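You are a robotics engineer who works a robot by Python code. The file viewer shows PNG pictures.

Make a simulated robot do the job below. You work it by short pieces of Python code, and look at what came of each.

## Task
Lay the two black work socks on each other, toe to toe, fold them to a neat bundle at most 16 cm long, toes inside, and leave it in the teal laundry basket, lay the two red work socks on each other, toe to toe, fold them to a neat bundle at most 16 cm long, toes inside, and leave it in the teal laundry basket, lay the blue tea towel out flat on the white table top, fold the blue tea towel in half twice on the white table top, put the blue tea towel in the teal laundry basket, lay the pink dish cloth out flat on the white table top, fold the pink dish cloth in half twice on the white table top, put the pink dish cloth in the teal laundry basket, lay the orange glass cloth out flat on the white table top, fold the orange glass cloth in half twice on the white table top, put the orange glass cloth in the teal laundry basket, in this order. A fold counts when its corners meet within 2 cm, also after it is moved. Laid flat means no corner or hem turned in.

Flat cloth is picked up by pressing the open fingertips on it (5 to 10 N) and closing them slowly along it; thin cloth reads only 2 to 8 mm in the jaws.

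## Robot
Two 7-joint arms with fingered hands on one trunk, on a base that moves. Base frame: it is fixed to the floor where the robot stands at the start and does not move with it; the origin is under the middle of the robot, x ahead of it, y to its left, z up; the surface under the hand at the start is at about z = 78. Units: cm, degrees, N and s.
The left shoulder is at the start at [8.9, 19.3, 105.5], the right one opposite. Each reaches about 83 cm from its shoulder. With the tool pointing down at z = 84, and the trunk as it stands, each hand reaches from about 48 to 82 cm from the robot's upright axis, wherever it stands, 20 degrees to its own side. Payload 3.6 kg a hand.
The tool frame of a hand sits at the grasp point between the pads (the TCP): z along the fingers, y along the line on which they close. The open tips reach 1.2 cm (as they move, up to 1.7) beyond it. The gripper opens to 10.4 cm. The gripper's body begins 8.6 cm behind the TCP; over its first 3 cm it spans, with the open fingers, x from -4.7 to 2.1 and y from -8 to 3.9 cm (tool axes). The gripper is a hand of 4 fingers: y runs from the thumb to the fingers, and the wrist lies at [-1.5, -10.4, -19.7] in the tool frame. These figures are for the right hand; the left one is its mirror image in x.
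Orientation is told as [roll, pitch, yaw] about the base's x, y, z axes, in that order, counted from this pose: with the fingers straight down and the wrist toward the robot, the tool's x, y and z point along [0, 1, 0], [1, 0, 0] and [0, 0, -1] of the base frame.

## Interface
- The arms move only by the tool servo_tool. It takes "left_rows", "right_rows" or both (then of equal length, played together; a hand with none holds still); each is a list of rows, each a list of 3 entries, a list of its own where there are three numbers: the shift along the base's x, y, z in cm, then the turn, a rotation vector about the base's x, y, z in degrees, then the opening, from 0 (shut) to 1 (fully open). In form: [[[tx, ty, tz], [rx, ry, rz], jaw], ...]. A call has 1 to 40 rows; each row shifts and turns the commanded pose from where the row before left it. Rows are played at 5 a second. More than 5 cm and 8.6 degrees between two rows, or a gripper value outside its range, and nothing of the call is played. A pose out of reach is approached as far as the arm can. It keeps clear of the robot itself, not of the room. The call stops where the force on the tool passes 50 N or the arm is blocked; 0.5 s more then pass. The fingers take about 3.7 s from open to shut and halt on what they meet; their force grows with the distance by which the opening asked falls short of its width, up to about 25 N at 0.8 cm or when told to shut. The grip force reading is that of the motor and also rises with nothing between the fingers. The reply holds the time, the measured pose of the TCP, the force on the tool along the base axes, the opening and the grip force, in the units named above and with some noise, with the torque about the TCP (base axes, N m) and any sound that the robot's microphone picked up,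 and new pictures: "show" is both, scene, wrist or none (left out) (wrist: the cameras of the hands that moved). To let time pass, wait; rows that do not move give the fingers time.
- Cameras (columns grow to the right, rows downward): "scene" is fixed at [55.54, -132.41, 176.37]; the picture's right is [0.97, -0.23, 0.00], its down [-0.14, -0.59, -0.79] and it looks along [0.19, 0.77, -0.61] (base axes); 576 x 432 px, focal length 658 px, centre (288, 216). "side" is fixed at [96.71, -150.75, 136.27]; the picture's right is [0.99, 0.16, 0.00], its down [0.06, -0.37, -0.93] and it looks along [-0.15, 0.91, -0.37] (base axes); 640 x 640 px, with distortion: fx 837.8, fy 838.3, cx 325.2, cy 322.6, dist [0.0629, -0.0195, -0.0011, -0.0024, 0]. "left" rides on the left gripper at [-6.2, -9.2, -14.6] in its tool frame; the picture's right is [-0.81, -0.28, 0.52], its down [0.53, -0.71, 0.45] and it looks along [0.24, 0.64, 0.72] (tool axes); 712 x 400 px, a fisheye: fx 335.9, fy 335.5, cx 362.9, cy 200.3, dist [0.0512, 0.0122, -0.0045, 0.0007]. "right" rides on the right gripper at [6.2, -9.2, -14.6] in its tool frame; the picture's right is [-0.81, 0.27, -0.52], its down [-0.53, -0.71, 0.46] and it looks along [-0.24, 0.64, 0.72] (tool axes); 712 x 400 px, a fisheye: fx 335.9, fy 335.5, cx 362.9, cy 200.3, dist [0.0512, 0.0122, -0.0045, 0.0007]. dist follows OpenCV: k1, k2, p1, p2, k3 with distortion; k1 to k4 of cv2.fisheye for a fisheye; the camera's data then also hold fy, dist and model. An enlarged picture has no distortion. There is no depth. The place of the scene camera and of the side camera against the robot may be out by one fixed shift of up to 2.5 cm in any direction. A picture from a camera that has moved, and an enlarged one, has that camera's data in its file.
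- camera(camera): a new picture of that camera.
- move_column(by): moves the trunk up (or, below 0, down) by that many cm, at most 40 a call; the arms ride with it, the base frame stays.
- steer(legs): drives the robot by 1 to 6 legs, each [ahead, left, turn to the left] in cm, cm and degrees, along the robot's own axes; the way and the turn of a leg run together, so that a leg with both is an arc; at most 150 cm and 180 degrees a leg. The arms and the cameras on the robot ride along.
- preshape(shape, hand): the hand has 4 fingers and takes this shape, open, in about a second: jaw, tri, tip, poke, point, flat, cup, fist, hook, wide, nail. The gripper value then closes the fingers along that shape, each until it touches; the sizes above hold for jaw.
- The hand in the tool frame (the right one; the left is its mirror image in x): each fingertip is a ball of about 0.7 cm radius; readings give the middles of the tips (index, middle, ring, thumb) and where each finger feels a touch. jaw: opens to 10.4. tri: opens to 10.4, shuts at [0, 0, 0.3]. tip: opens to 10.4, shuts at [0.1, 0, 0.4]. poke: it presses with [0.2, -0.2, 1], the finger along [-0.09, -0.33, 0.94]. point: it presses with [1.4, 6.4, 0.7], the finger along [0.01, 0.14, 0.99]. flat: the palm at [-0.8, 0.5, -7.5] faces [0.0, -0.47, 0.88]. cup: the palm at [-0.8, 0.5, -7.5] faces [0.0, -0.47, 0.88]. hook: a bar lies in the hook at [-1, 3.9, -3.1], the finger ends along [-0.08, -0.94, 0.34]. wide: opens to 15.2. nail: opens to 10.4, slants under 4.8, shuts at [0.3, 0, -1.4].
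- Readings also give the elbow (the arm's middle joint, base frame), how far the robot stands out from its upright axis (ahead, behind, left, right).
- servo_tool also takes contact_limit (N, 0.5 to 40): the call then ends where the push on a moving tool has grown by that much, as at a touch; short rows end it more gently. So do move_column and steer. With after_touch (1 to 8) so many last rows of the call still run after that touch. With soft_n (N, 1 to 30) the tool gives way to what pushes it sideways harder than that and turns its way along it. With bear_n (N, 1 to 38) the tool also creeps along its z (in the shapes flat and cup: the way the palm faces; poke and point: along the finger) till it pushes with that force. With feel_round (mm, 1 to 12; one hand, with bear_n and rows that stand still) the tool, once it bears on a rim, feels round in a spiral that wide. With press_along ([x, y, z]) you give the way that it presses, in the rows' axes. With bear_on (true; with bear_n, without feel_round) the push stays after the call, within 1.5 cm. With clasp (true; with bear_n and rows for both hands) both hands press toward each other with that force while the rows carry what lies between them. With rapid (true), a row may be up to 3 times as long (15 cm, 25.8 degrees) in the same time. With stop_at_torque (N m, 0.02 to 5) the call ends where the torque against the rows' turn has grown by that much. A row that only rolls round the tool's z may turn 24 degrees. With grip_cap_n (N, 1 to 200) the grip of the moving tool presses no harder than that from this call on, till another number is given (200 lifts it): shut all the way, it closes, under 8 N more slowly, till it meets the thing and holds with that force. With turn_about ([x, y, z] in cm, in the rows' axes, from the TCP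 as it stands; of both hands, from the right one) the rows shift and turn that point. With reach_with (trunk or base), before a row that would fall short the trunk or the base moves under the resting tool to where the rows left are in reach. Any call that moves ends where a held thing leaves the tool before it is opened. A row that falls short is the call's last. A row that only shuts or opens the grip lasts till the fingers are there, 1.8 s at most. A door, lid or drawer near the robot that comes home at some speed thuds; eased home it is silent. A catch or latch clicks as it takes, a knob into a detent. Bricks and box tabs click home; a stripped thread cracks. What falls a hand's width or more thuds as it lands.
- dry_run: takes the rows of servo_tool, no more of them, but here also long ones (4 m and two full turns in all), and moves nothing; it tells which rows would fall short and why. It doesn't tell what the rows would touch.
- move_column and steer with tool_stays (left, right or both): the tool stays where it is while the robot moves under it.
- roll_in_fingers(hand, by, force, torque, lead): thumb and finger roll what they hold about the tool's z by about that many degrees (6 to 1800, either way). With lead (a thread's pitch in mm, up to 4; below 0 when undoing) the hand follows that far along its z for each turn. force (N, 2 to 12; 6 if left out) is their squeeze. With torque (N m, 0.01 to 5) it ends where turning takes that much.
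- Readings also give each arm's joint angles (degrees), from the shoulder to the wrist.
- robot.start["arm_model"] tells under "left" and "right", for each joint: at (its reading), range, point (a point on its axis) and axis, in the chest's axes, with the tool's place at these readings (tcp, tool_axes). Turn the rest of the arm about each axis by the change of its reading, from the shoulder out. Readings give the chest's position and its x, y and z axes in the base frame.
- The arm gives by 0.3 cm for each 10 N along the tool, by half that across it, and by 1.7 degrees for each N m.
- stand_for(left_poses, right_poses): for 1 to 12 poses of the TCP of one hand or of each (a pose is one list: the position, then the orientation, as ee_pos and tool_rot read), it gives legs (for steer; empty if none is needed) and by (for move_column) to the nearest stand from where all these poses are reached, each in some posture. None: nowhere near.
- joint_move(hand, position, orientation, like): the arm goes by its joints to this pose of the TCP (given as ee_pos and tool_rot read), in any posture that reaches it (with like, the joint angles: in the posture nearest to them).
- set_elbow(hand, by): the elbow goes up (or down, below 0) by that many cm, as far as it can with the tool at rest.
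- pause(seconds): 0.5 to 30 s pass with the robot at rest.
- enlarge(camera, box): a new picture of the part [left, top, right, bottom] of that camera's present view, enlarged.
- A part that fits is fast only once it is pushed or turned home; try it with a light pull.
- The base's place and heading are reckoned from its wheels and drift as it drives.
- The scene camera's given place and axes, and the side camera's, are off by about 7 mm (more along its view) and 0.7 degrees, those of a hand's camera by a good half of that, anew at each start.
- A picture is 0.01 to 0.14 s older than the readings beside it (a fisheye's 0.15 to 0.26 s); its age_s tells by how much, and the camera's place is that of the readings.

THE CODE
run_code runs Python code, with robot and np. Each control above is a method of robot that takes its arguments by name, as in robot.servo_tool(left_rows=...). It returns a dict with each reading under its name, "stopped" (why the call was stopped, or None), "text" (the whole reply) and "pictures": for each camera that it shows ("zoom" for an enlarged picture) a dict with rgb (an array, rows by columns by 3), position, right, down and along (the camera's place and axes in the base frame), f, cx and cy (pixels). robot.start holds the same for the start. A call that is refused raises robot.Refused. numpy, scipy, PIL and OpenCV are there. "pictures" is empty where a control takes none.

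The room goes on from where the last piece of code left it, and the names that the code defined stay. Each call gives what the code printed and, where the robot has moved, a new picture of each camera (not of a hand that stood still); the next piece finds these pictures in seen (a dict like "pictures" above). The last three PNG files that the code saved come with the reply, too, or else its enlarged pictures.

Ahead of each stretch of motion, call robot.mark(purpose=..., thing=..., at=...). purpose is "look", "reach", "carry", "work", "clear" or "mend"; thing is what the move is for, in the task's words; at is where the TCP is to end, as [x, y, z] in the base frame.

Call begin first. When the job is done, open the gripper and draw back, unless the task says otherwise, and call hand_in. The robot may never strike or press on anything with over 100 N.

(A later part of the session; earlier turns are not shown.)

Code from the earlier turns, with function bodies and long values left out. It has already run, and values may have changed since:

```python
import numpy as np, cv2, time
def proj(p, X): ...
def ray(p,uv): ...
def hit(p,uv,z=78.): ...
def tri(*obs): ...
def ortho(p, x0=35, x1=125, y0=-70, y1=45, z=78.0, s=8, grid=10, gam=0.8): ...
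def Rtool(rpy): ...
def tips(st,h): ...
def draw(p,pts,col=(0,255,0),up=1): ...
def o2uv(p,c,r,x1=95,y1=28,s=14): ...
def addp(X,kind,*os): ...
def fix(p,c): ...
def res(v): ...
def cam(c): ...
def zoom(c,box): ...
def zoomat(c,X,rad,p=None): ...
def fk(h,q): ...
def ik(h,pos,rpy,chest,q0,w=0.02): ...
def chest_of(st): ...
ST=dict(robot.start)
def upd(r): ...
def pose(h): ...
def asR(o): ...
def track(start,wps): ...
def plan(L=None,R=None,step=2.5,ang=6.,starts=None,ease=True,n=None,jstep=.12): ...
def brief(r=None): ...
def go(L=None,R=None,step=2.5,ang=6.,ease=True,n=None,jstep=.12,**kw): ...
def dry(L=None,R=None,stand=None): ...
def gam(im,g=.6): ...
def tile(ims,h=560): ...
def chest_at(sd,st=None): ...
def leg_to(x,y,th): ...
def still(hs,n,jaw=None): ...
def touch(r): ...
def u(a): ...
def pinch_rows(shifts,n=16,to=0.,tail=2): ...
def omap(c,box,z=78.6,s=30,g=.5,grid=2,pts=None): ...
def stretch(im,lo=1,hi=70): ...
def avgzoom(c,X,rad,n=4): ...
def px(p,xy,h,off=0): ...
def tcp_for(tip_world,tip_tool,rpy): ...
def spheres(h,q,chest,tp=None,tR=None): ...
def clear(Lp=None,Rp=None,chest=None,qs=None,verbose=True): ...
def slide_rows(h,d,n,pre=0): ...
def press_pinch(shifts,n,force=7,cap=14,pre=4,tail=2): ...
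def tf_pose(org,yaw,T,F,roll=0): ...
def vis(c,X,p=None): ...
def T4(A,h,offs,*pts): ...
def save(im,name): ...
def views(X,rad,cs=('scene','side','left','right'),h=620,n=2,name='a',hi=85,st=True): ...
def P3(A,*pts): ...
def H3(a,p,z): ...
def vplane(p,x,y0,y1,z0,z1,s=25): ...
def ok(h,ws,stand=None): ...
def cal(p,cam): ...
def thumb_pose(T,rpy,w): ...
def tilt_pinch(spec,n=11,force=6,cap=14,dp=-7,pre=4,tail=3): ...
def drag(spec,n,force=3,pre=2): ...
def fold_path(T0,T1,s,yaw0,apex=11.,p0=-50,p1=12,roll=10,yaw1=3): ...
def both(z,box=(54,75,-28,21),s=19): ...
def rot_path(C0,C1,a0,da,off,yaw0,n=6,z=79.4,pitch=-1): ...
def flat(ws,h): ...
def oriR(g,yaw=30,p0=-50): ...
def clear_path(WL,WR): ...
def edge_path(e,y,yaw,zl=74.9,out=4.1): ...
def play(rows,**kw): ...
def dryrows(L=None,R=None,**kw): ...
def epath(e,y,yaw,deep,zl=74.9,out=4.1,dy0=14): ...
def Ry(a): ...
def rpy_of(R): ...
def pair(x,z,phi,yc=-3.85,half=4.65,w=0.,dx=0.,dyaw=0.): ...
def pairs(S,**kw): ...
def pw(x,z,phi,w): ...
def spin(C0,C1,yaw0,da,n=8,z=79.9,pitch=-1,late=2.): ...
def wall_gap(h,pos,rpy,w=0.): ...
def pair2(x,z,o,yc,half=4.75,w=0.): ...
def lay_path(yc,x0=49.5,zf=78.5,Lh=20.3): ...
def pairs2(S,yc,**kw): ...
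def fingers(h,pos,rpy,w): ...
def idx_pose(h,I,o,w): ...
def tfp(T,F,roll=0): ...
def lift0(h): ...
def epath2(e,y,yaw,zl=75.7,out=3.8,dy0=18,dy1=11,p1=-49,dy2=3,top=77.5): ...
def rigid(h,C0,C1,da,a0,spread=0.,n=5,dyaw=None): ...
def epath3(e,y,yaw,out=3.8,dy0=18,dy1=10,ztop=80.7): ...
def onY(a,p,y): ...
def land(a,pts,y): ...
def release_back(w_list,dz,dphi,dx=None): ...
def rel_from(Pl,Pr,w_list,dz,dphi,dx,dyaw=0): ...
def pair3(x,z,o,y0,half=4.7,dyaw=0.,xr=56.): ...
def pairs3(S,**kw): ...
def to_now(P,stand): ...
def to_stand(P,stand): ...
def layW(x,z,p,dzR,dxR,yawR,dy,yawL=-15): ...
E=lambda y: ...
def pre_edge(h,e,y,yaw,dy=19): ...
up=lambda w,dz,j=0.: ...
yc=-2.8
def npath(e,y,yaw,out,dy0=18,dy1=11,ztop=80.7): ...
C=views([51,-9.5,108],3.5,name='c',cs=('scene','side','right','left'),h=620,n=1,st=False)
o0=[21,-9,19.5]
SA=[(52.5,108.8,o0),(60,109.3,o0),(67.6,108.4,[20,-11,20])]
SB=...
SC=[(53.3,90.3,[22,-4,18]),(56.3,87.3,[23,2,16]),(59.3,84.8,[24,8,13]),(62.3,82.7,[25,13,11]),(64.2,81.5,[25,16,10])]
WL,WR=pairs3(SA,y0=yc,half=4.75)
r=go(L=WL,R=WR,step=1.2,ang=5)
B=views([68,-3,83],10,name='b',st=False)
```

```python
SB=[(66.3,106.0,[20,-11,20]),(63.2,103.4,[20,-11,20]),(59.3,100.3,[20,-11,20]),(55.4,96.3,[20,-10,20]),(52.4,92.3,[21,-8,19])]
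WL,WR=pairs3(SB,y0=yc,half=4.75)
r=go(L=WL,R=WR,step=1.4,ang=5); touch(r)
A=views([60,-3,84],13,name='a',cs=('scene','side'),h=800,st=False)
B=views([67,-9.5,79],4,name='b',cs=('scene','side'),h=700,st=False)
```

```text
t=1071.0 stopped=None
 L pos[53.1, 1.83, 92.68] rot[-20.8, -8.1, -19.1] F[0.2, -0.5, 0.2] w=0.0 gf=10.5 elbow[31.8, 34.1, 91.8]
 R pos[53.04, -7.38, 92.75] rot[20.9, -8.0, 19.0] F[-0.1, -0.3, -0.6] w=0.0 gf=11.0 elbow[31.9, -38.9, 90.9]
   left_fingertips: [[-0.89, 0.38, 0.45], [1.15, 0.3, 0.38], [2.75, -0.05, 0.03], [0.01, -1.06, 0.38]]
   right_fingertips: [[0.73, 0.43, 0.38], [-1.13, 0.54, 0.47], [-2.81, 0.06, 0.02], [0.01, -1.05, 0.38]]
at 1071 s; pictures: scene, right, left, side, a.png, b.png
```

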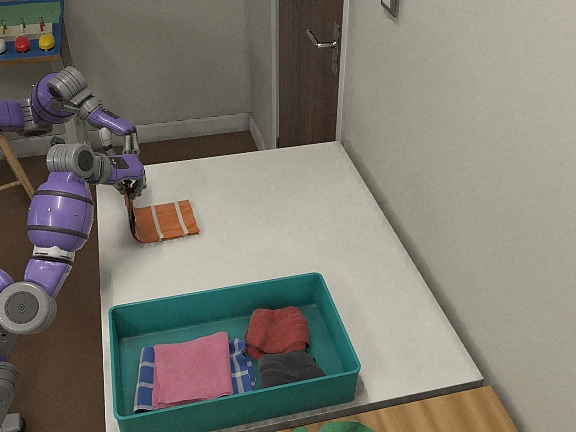

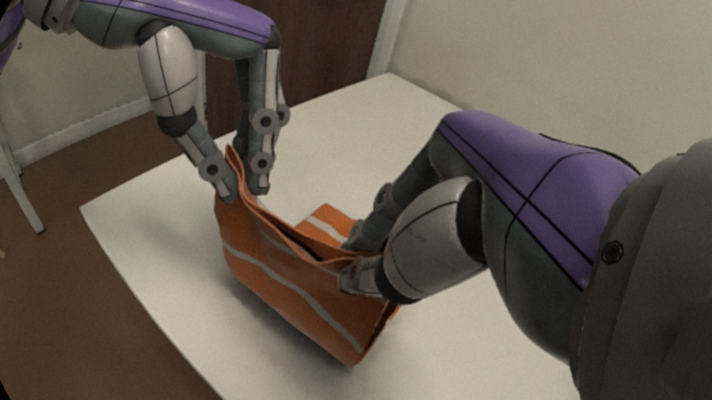

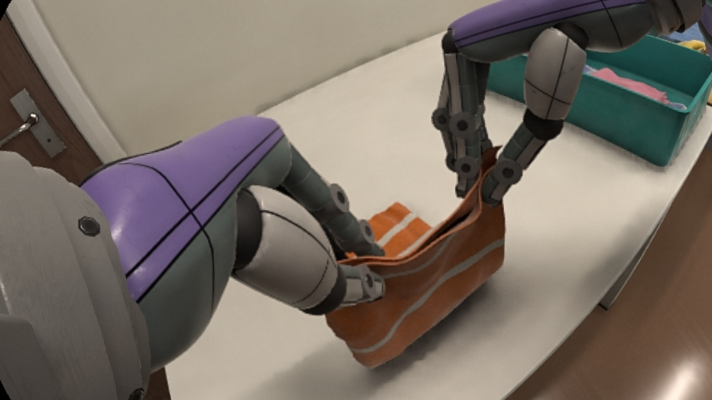

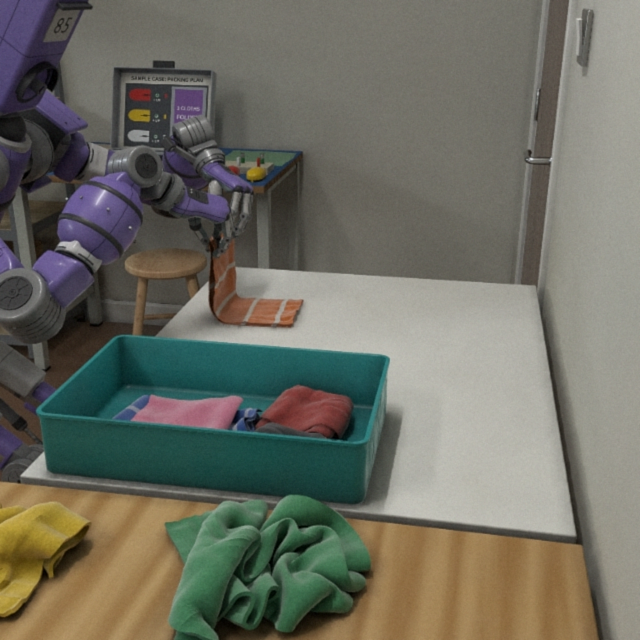

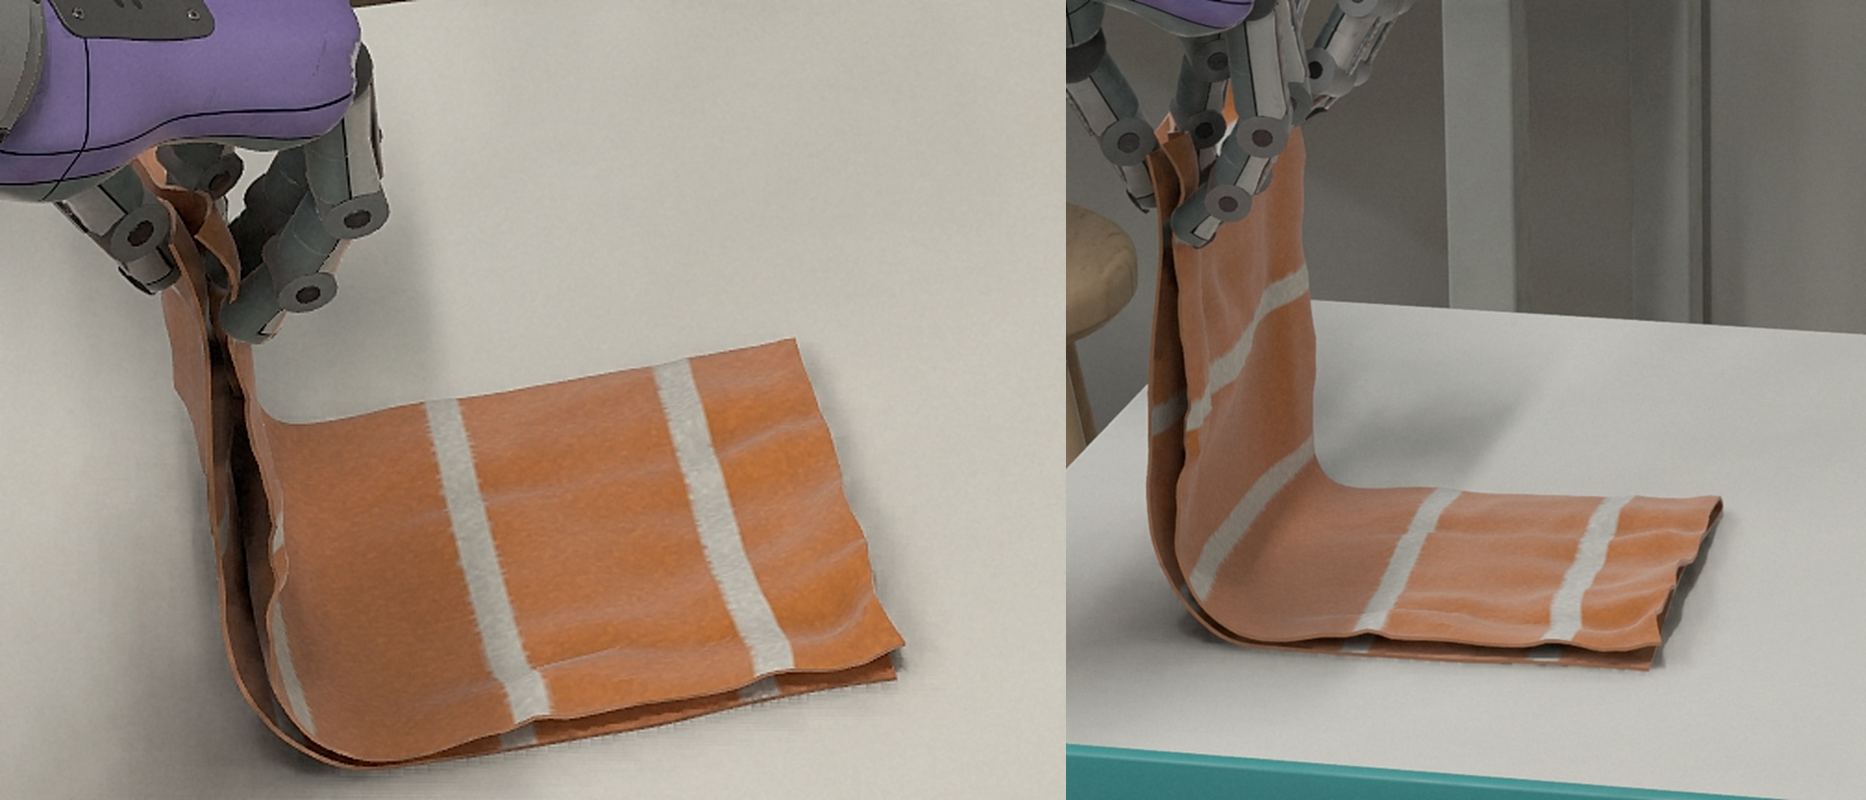

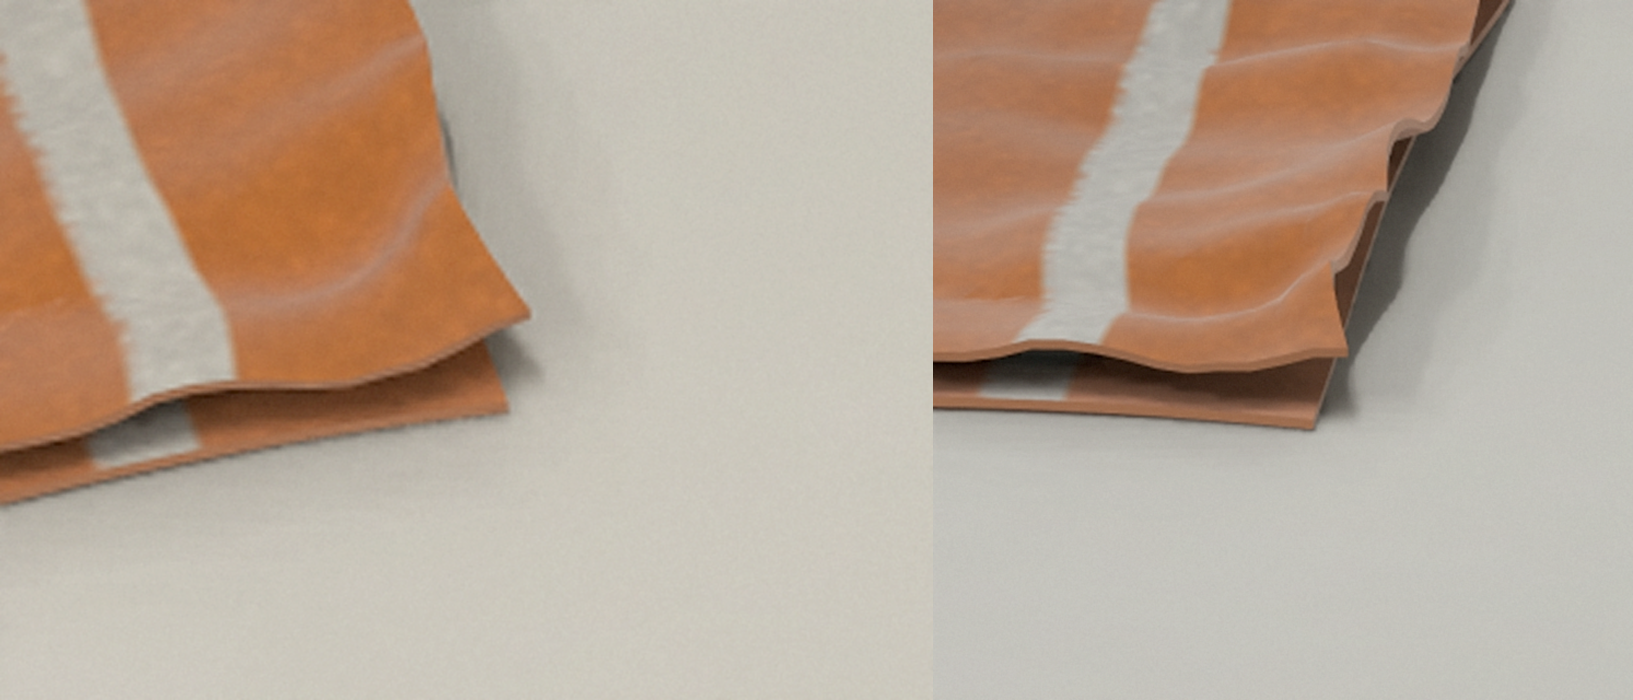

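```python
print('far right up',P3(B,(530,317),(1347,355)),'low',P3(B,(508,411),(1314,429)),'far left',P3(A,(795,339),(1721,497)))
SC=[(53.3,90.3,[22,-4,18]),(56.3,87.4,[23,2,16]),(59.3,85.0,[24,8,13]),(62.0,83.2,[25,13,11])]
WL,WR=pairs3(SC,y0=yc,half=4.75)
r=go(L=WL,R=WR,step=1.3,ang=4); touch(r)
A=views([60,-3,81],11,name='a',cs=('scene','side'),h=800,st=False)
save(both(78.9,box=(50,72,-14,9),s=34),'c')
B=views([63,-3,81],9,name='b',cs=('left','right'),h=900,st=False)
```

```text
far right up (array([67.63, -8.87, 78.72]), [0.01, 0.01]) low (array([67.31, -9.22, 77.94]), [0.01, 0.01]) far left (array([66.81,  4.82, 78.51]), [0.02, 0.02])
t=1074.3 stopped=None
 L pos[62.73, 1.87, 83.25] rot[-24.9, 13.1, -11.1] F[-0.1, -1.2, -0.1] w=0.0 gf=11.2 elbow[35.9, 27.4, 91.9]
 R pos[62.76, -7.55, 83.32] rot[25.0, 13.1, 10.9] F[0.0, 0.6, -0.6] w=0.0 gf=10.9 elbow[35.8, -32.6, 91.5]
   left_fingertips: [[-0.89, 0.38, 0.45], [1.15, 0.3, 0.38], [2.75, -0.05, 0.03], [0.01, -1.06, 0.38]]
   right_fingertips: [[0.73, 0.43, 0.38], [-1.13, 0.54, 0.47], [-2.81, 0.06, 0.02], [0.01, -1.05, 0.38]]
at 1074 s; pictures: scene, right, left, side, a.png, c.png, b.png
```

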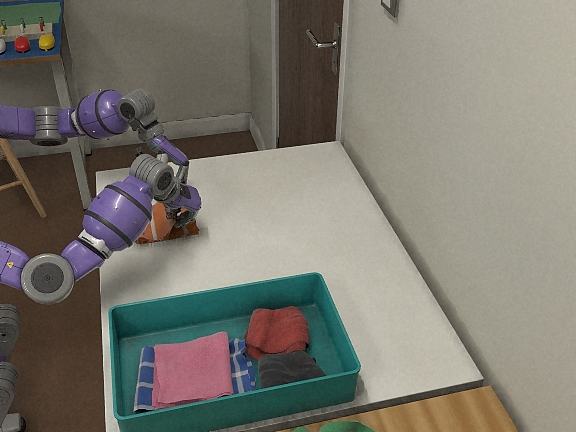

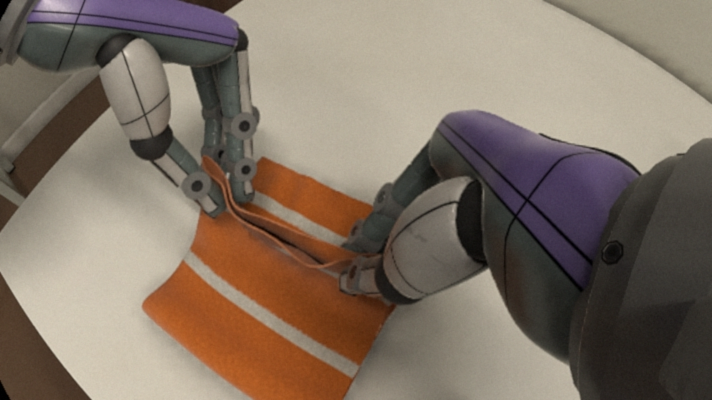

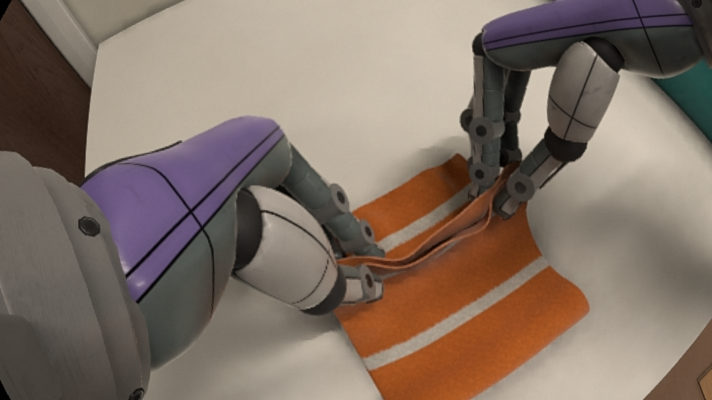

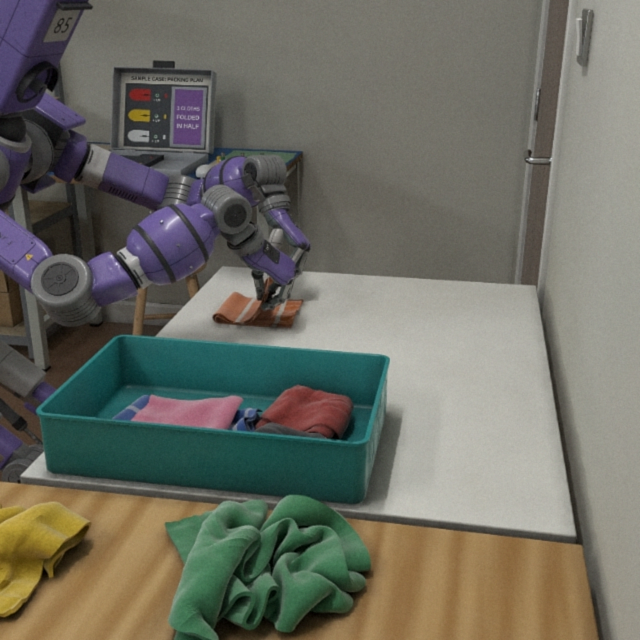

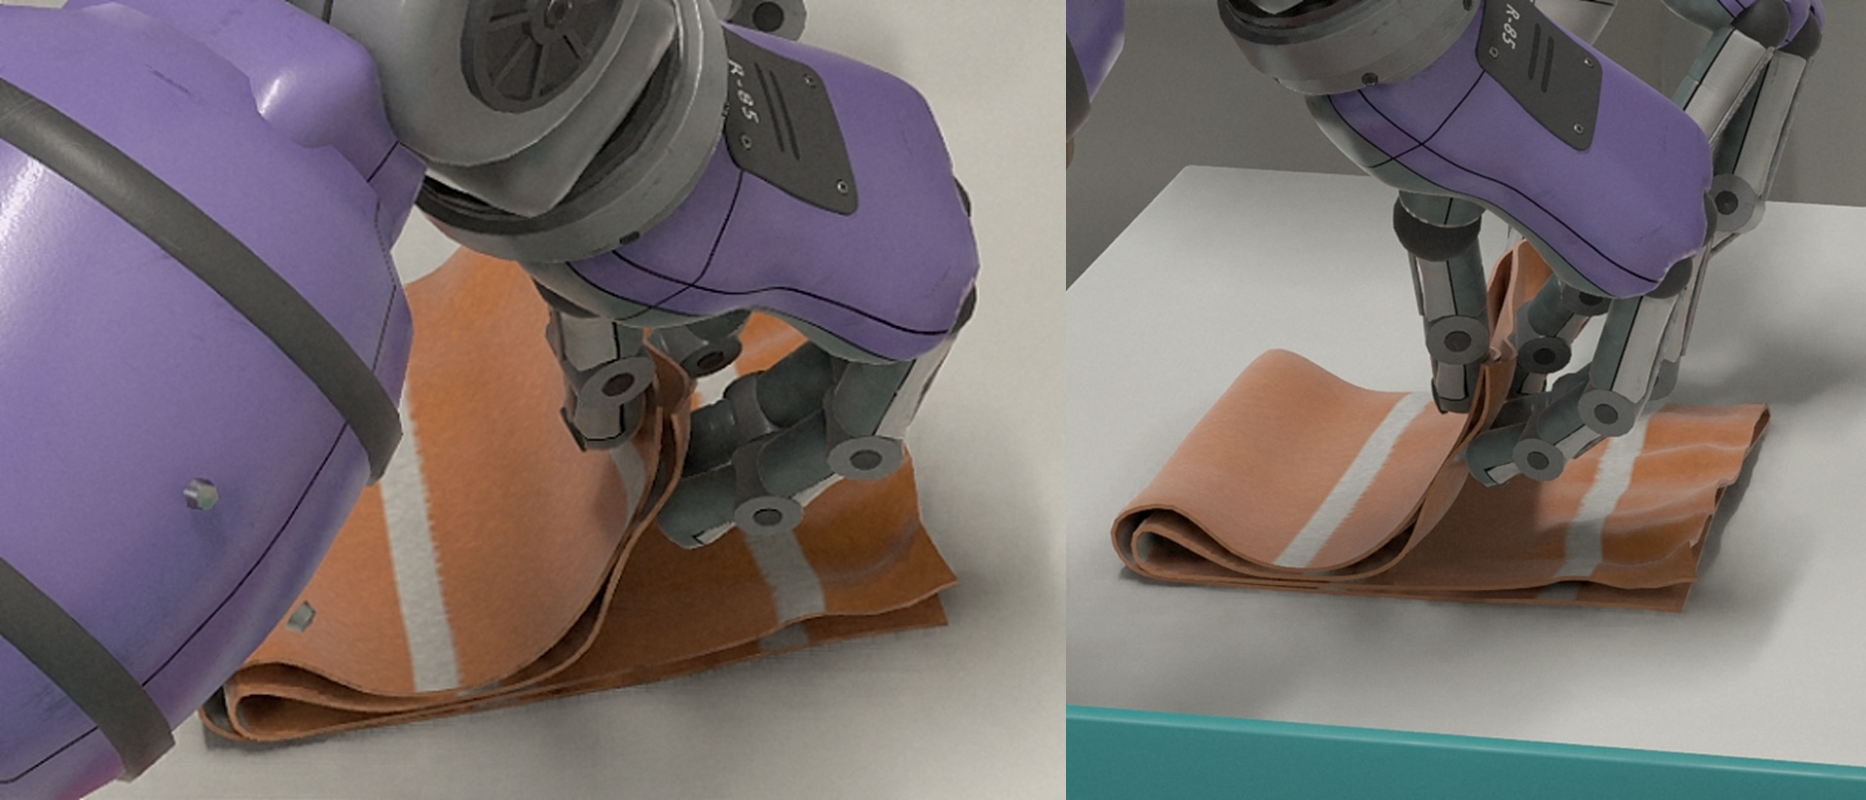

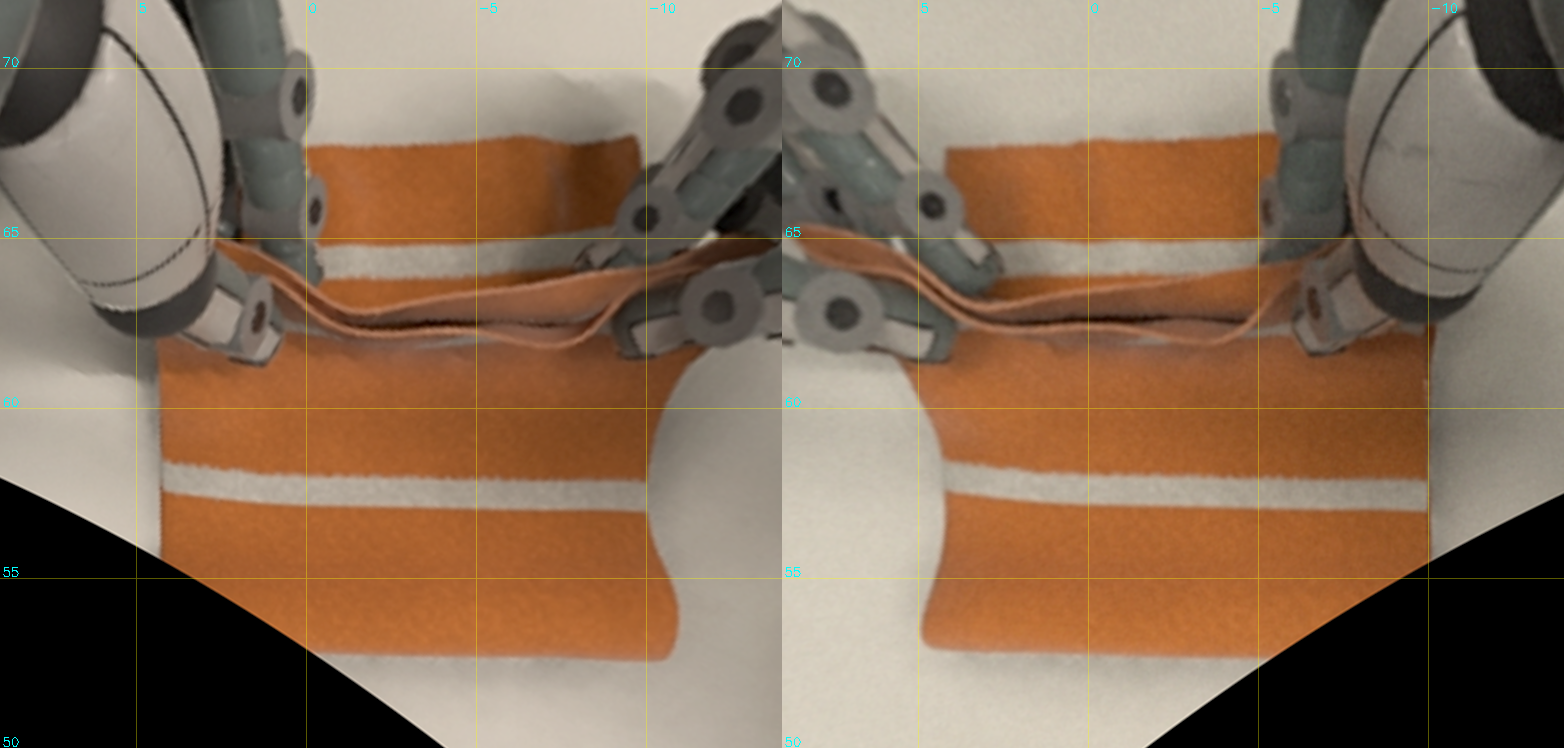

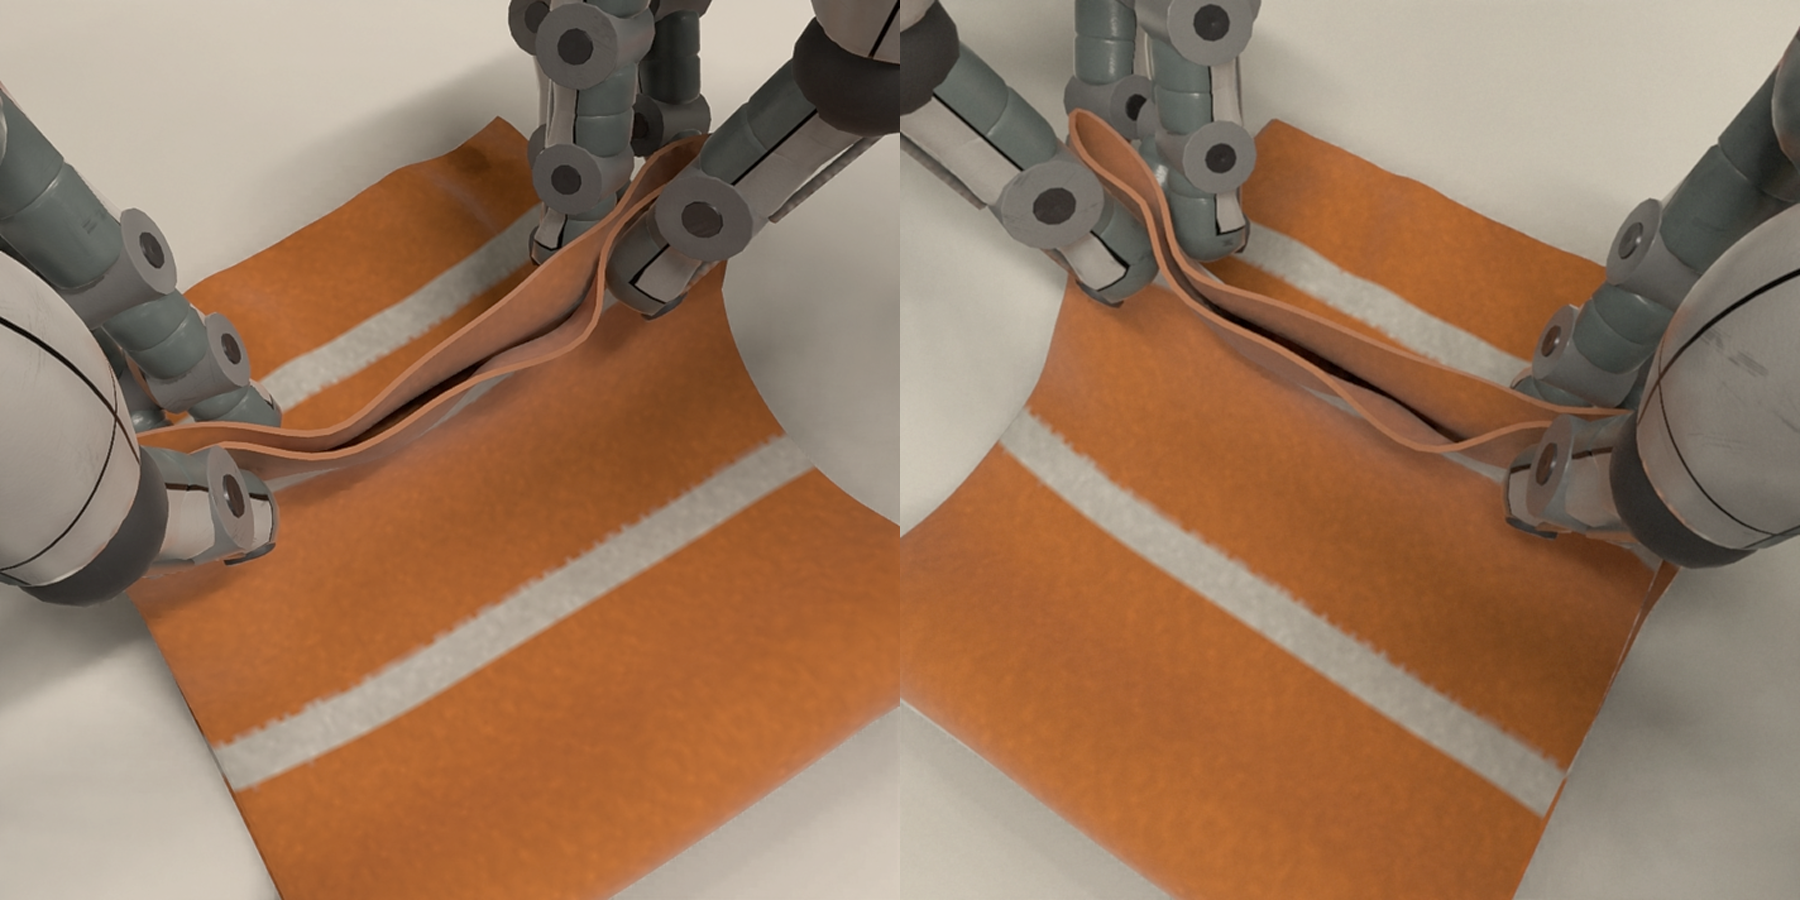

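```python
Pl=thumb_pose((64.2,1.9,81.5),[-25,16,-10],0.); Pr=thumb_pose((64.6,-7.5,81.5),[25,16,10],0.)
r=go(L=[Pl],R=[Pr],step=.8,ang=3); touch(r)
A=views([61,-6,80.5],9,name='a',cs=('scene','side'),h=800,st=False)
save(both(79.4,box=(50,72,-14,9),s=34),'c')
```

```text
t=1076.0 stopped=None
 L pos[64.97, 1.87, 81.6] rot[-24.9, 16.1, -9.9] F[0.0, -0.3, 0.1] w=0.0 gf=11.2 elbow[37.1, 25.4, 92.7]
 R pos[65.49, -7.47, 81.52] rot[25.1, 15.7, 9.9] F[-0.1, -0.1, -0.9] w=0.0 gf=11.8 elbow[37.1, -30.4, 92.5]
   left_fingertips: [[-0.89, 0.38, 0.45], [1.15, 0.3, 0.38], [2.75, -0.05, 0.03], [0.01, -1.06, 0.38]]
   right_fingertips: [[0.73, 0.43, 0.38], [-1.13, 0.54, 0.47], [-2.81, 0.06, 0.02], [0.01, -1.05, 0.38]]
at 1076 s; pictures: scene, right, left, side, a.png, c.png
```

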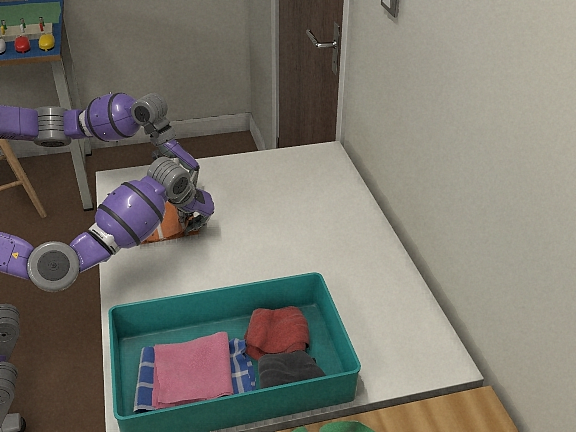

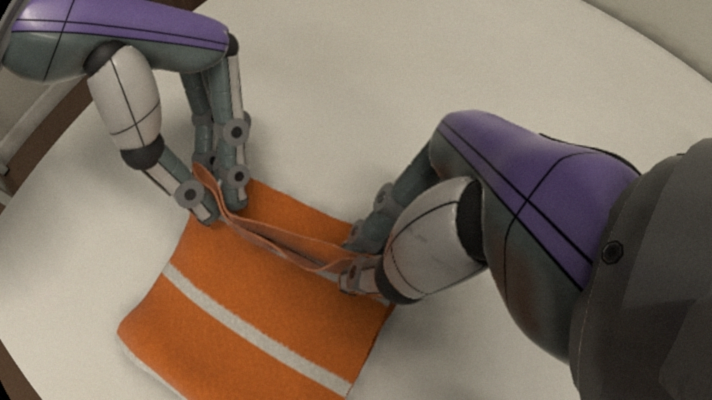

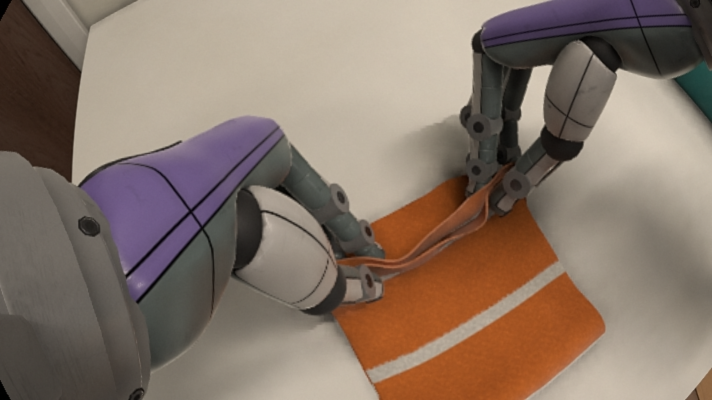

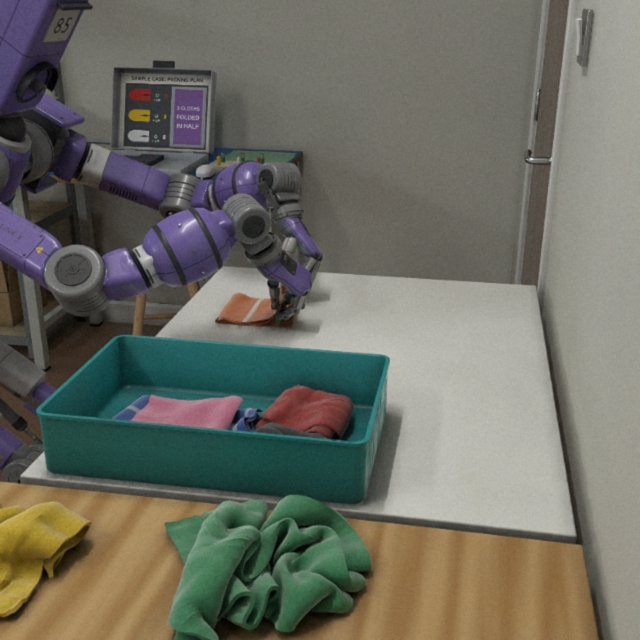

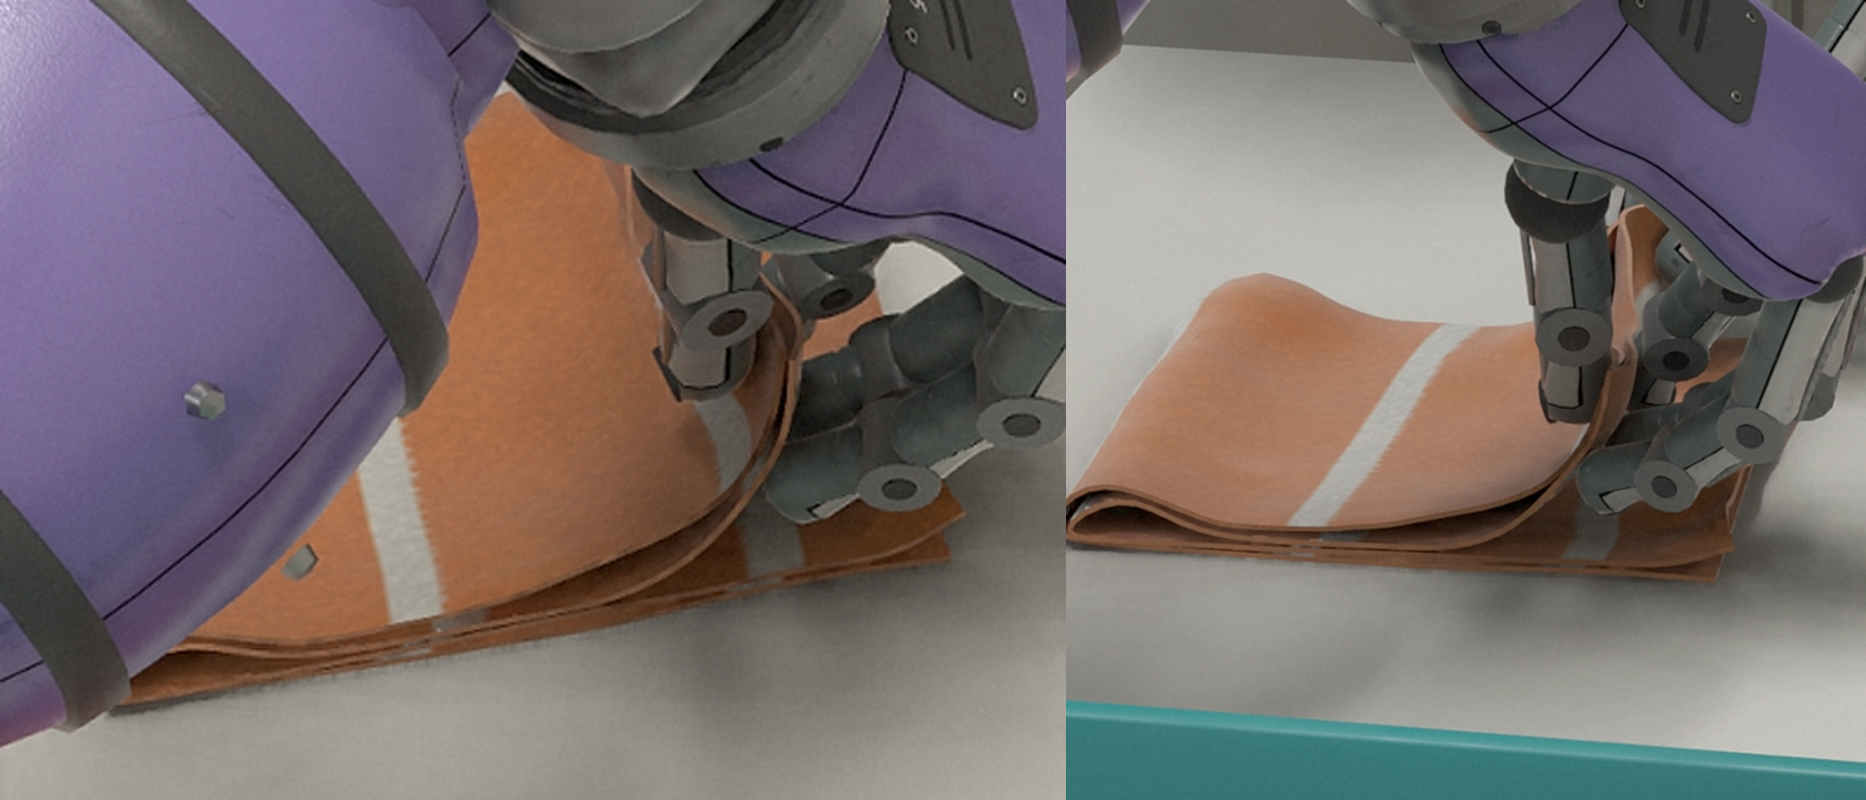

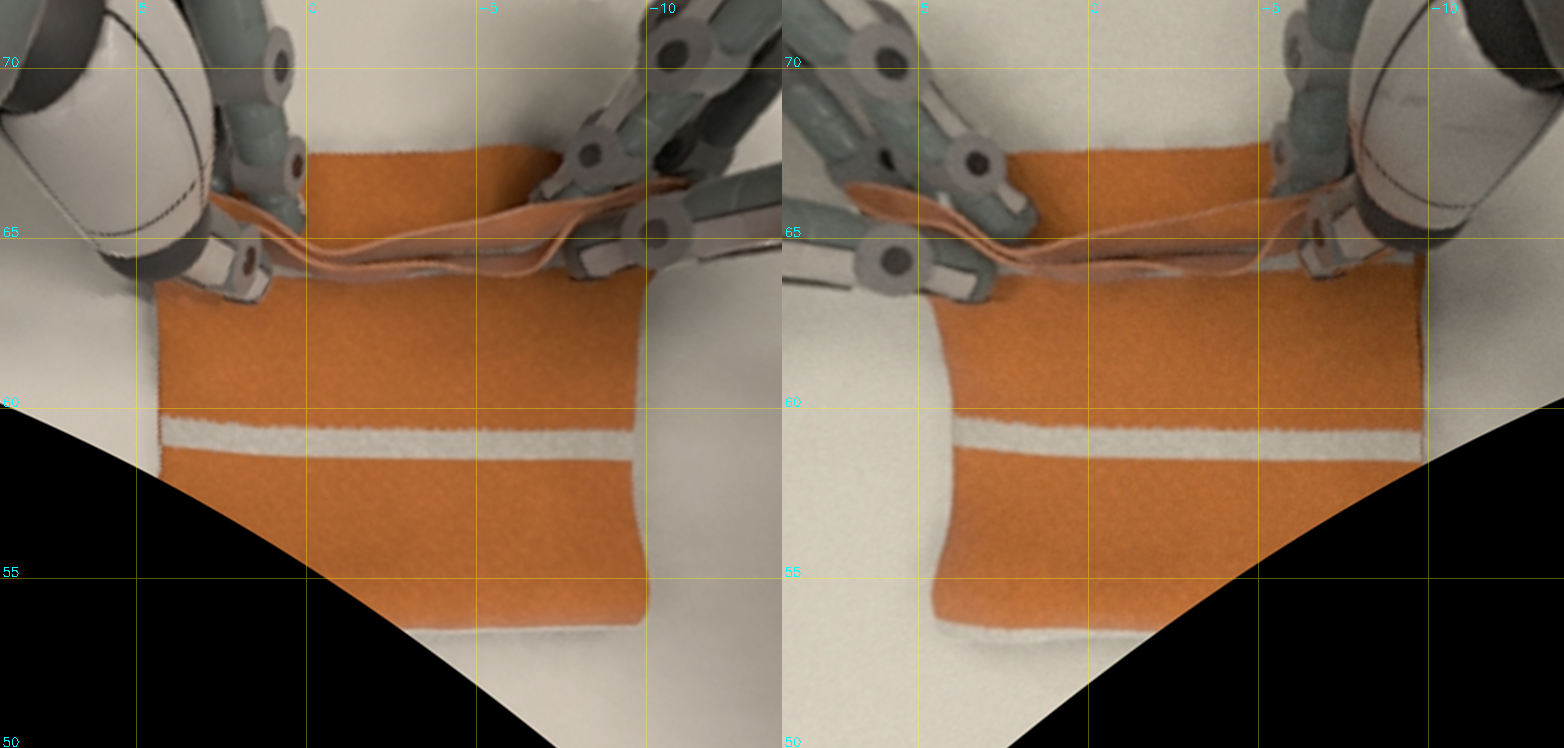

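```python
RL=[thumb_pose((64.2,1.9,81.7),[-24,13,-10],1.5),thumb_pose((64.3,1.9,82.1),[-21,6,-10],4.6)]
RR=[thumb_pose((64.55,-7.5,81.7),[24,13,10],1.5),thumb_pose((64.6,-7.5,82.1),[21,6,10],4.6)]
for a in RR: print(fingers('right',a[0],a[1],a[2]*10.45).tolist())
clear_path(RL,RR)
d=dryrows(L=RL,R=RR,jstep=.055,ease=False); print(d)
if 'every row' in d:
    robot.mark(purpose='clear',thing='orange glass cloth',at=[67.5,-2.8,82])
    r=go(L=RL,R=RR,jstep=.055,ease=False); touch(r)
    save(both(79.6,box=(50,72,-14,9),s=34),'c')
    A=views([63,-6,80],8,name='a',cs=('scene','side'),h=800,st=False)
```

```text
[[67.3, -6.4, 81.2], [67.4, -8.0, 80.5], [67.7, -9.6, 80.2], [64.5, -7.5, 81.7], [70.5, -10.8, 82.6]]
[[70.4, -5.9, 81.6], [70.6, -7.4, 81.0], [71.0, -9.1, 80.7], [64.5, -7.5, 82.1], [72.8, -10.3, 83.6]]
(5.3, 'fingers', 'fingers') (4.3, 'cam', 'cam') 
N=9 every row is in reach
t=1078.3 stopped=None
 L pos[67.39, 1.55, 82.02] rot[-21.4, 5.9, -9.9] F[0.0, 0.3, 0.0] w=4.48 gf=0.2 elbow[36.8, 26.0, 92.5]
 R pos[67.6, -7.1, 81.97] rot[20.9, 6.4, 10.0] F[0.2, -0.9, -0.7] w=4.43 gf=0.0 elbow[36.9, -30.5, 92.1]
   left_fingertips: [[-0.68, 2.98, 0.42], [1.12, 3.02, 0.41], [2.82, 3.0, 0.11], [0.05, -2.96, 0.29]]
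   right_fingertips: [[0.63, 3.03, 0.36], [-1.15, 3.07, 0.37], [-2.85, 3.11, 0.03], [0.04, -3.17, 0.3]]
at 1078 s; pictures: scene, right, left, side, c.png, a.png
```

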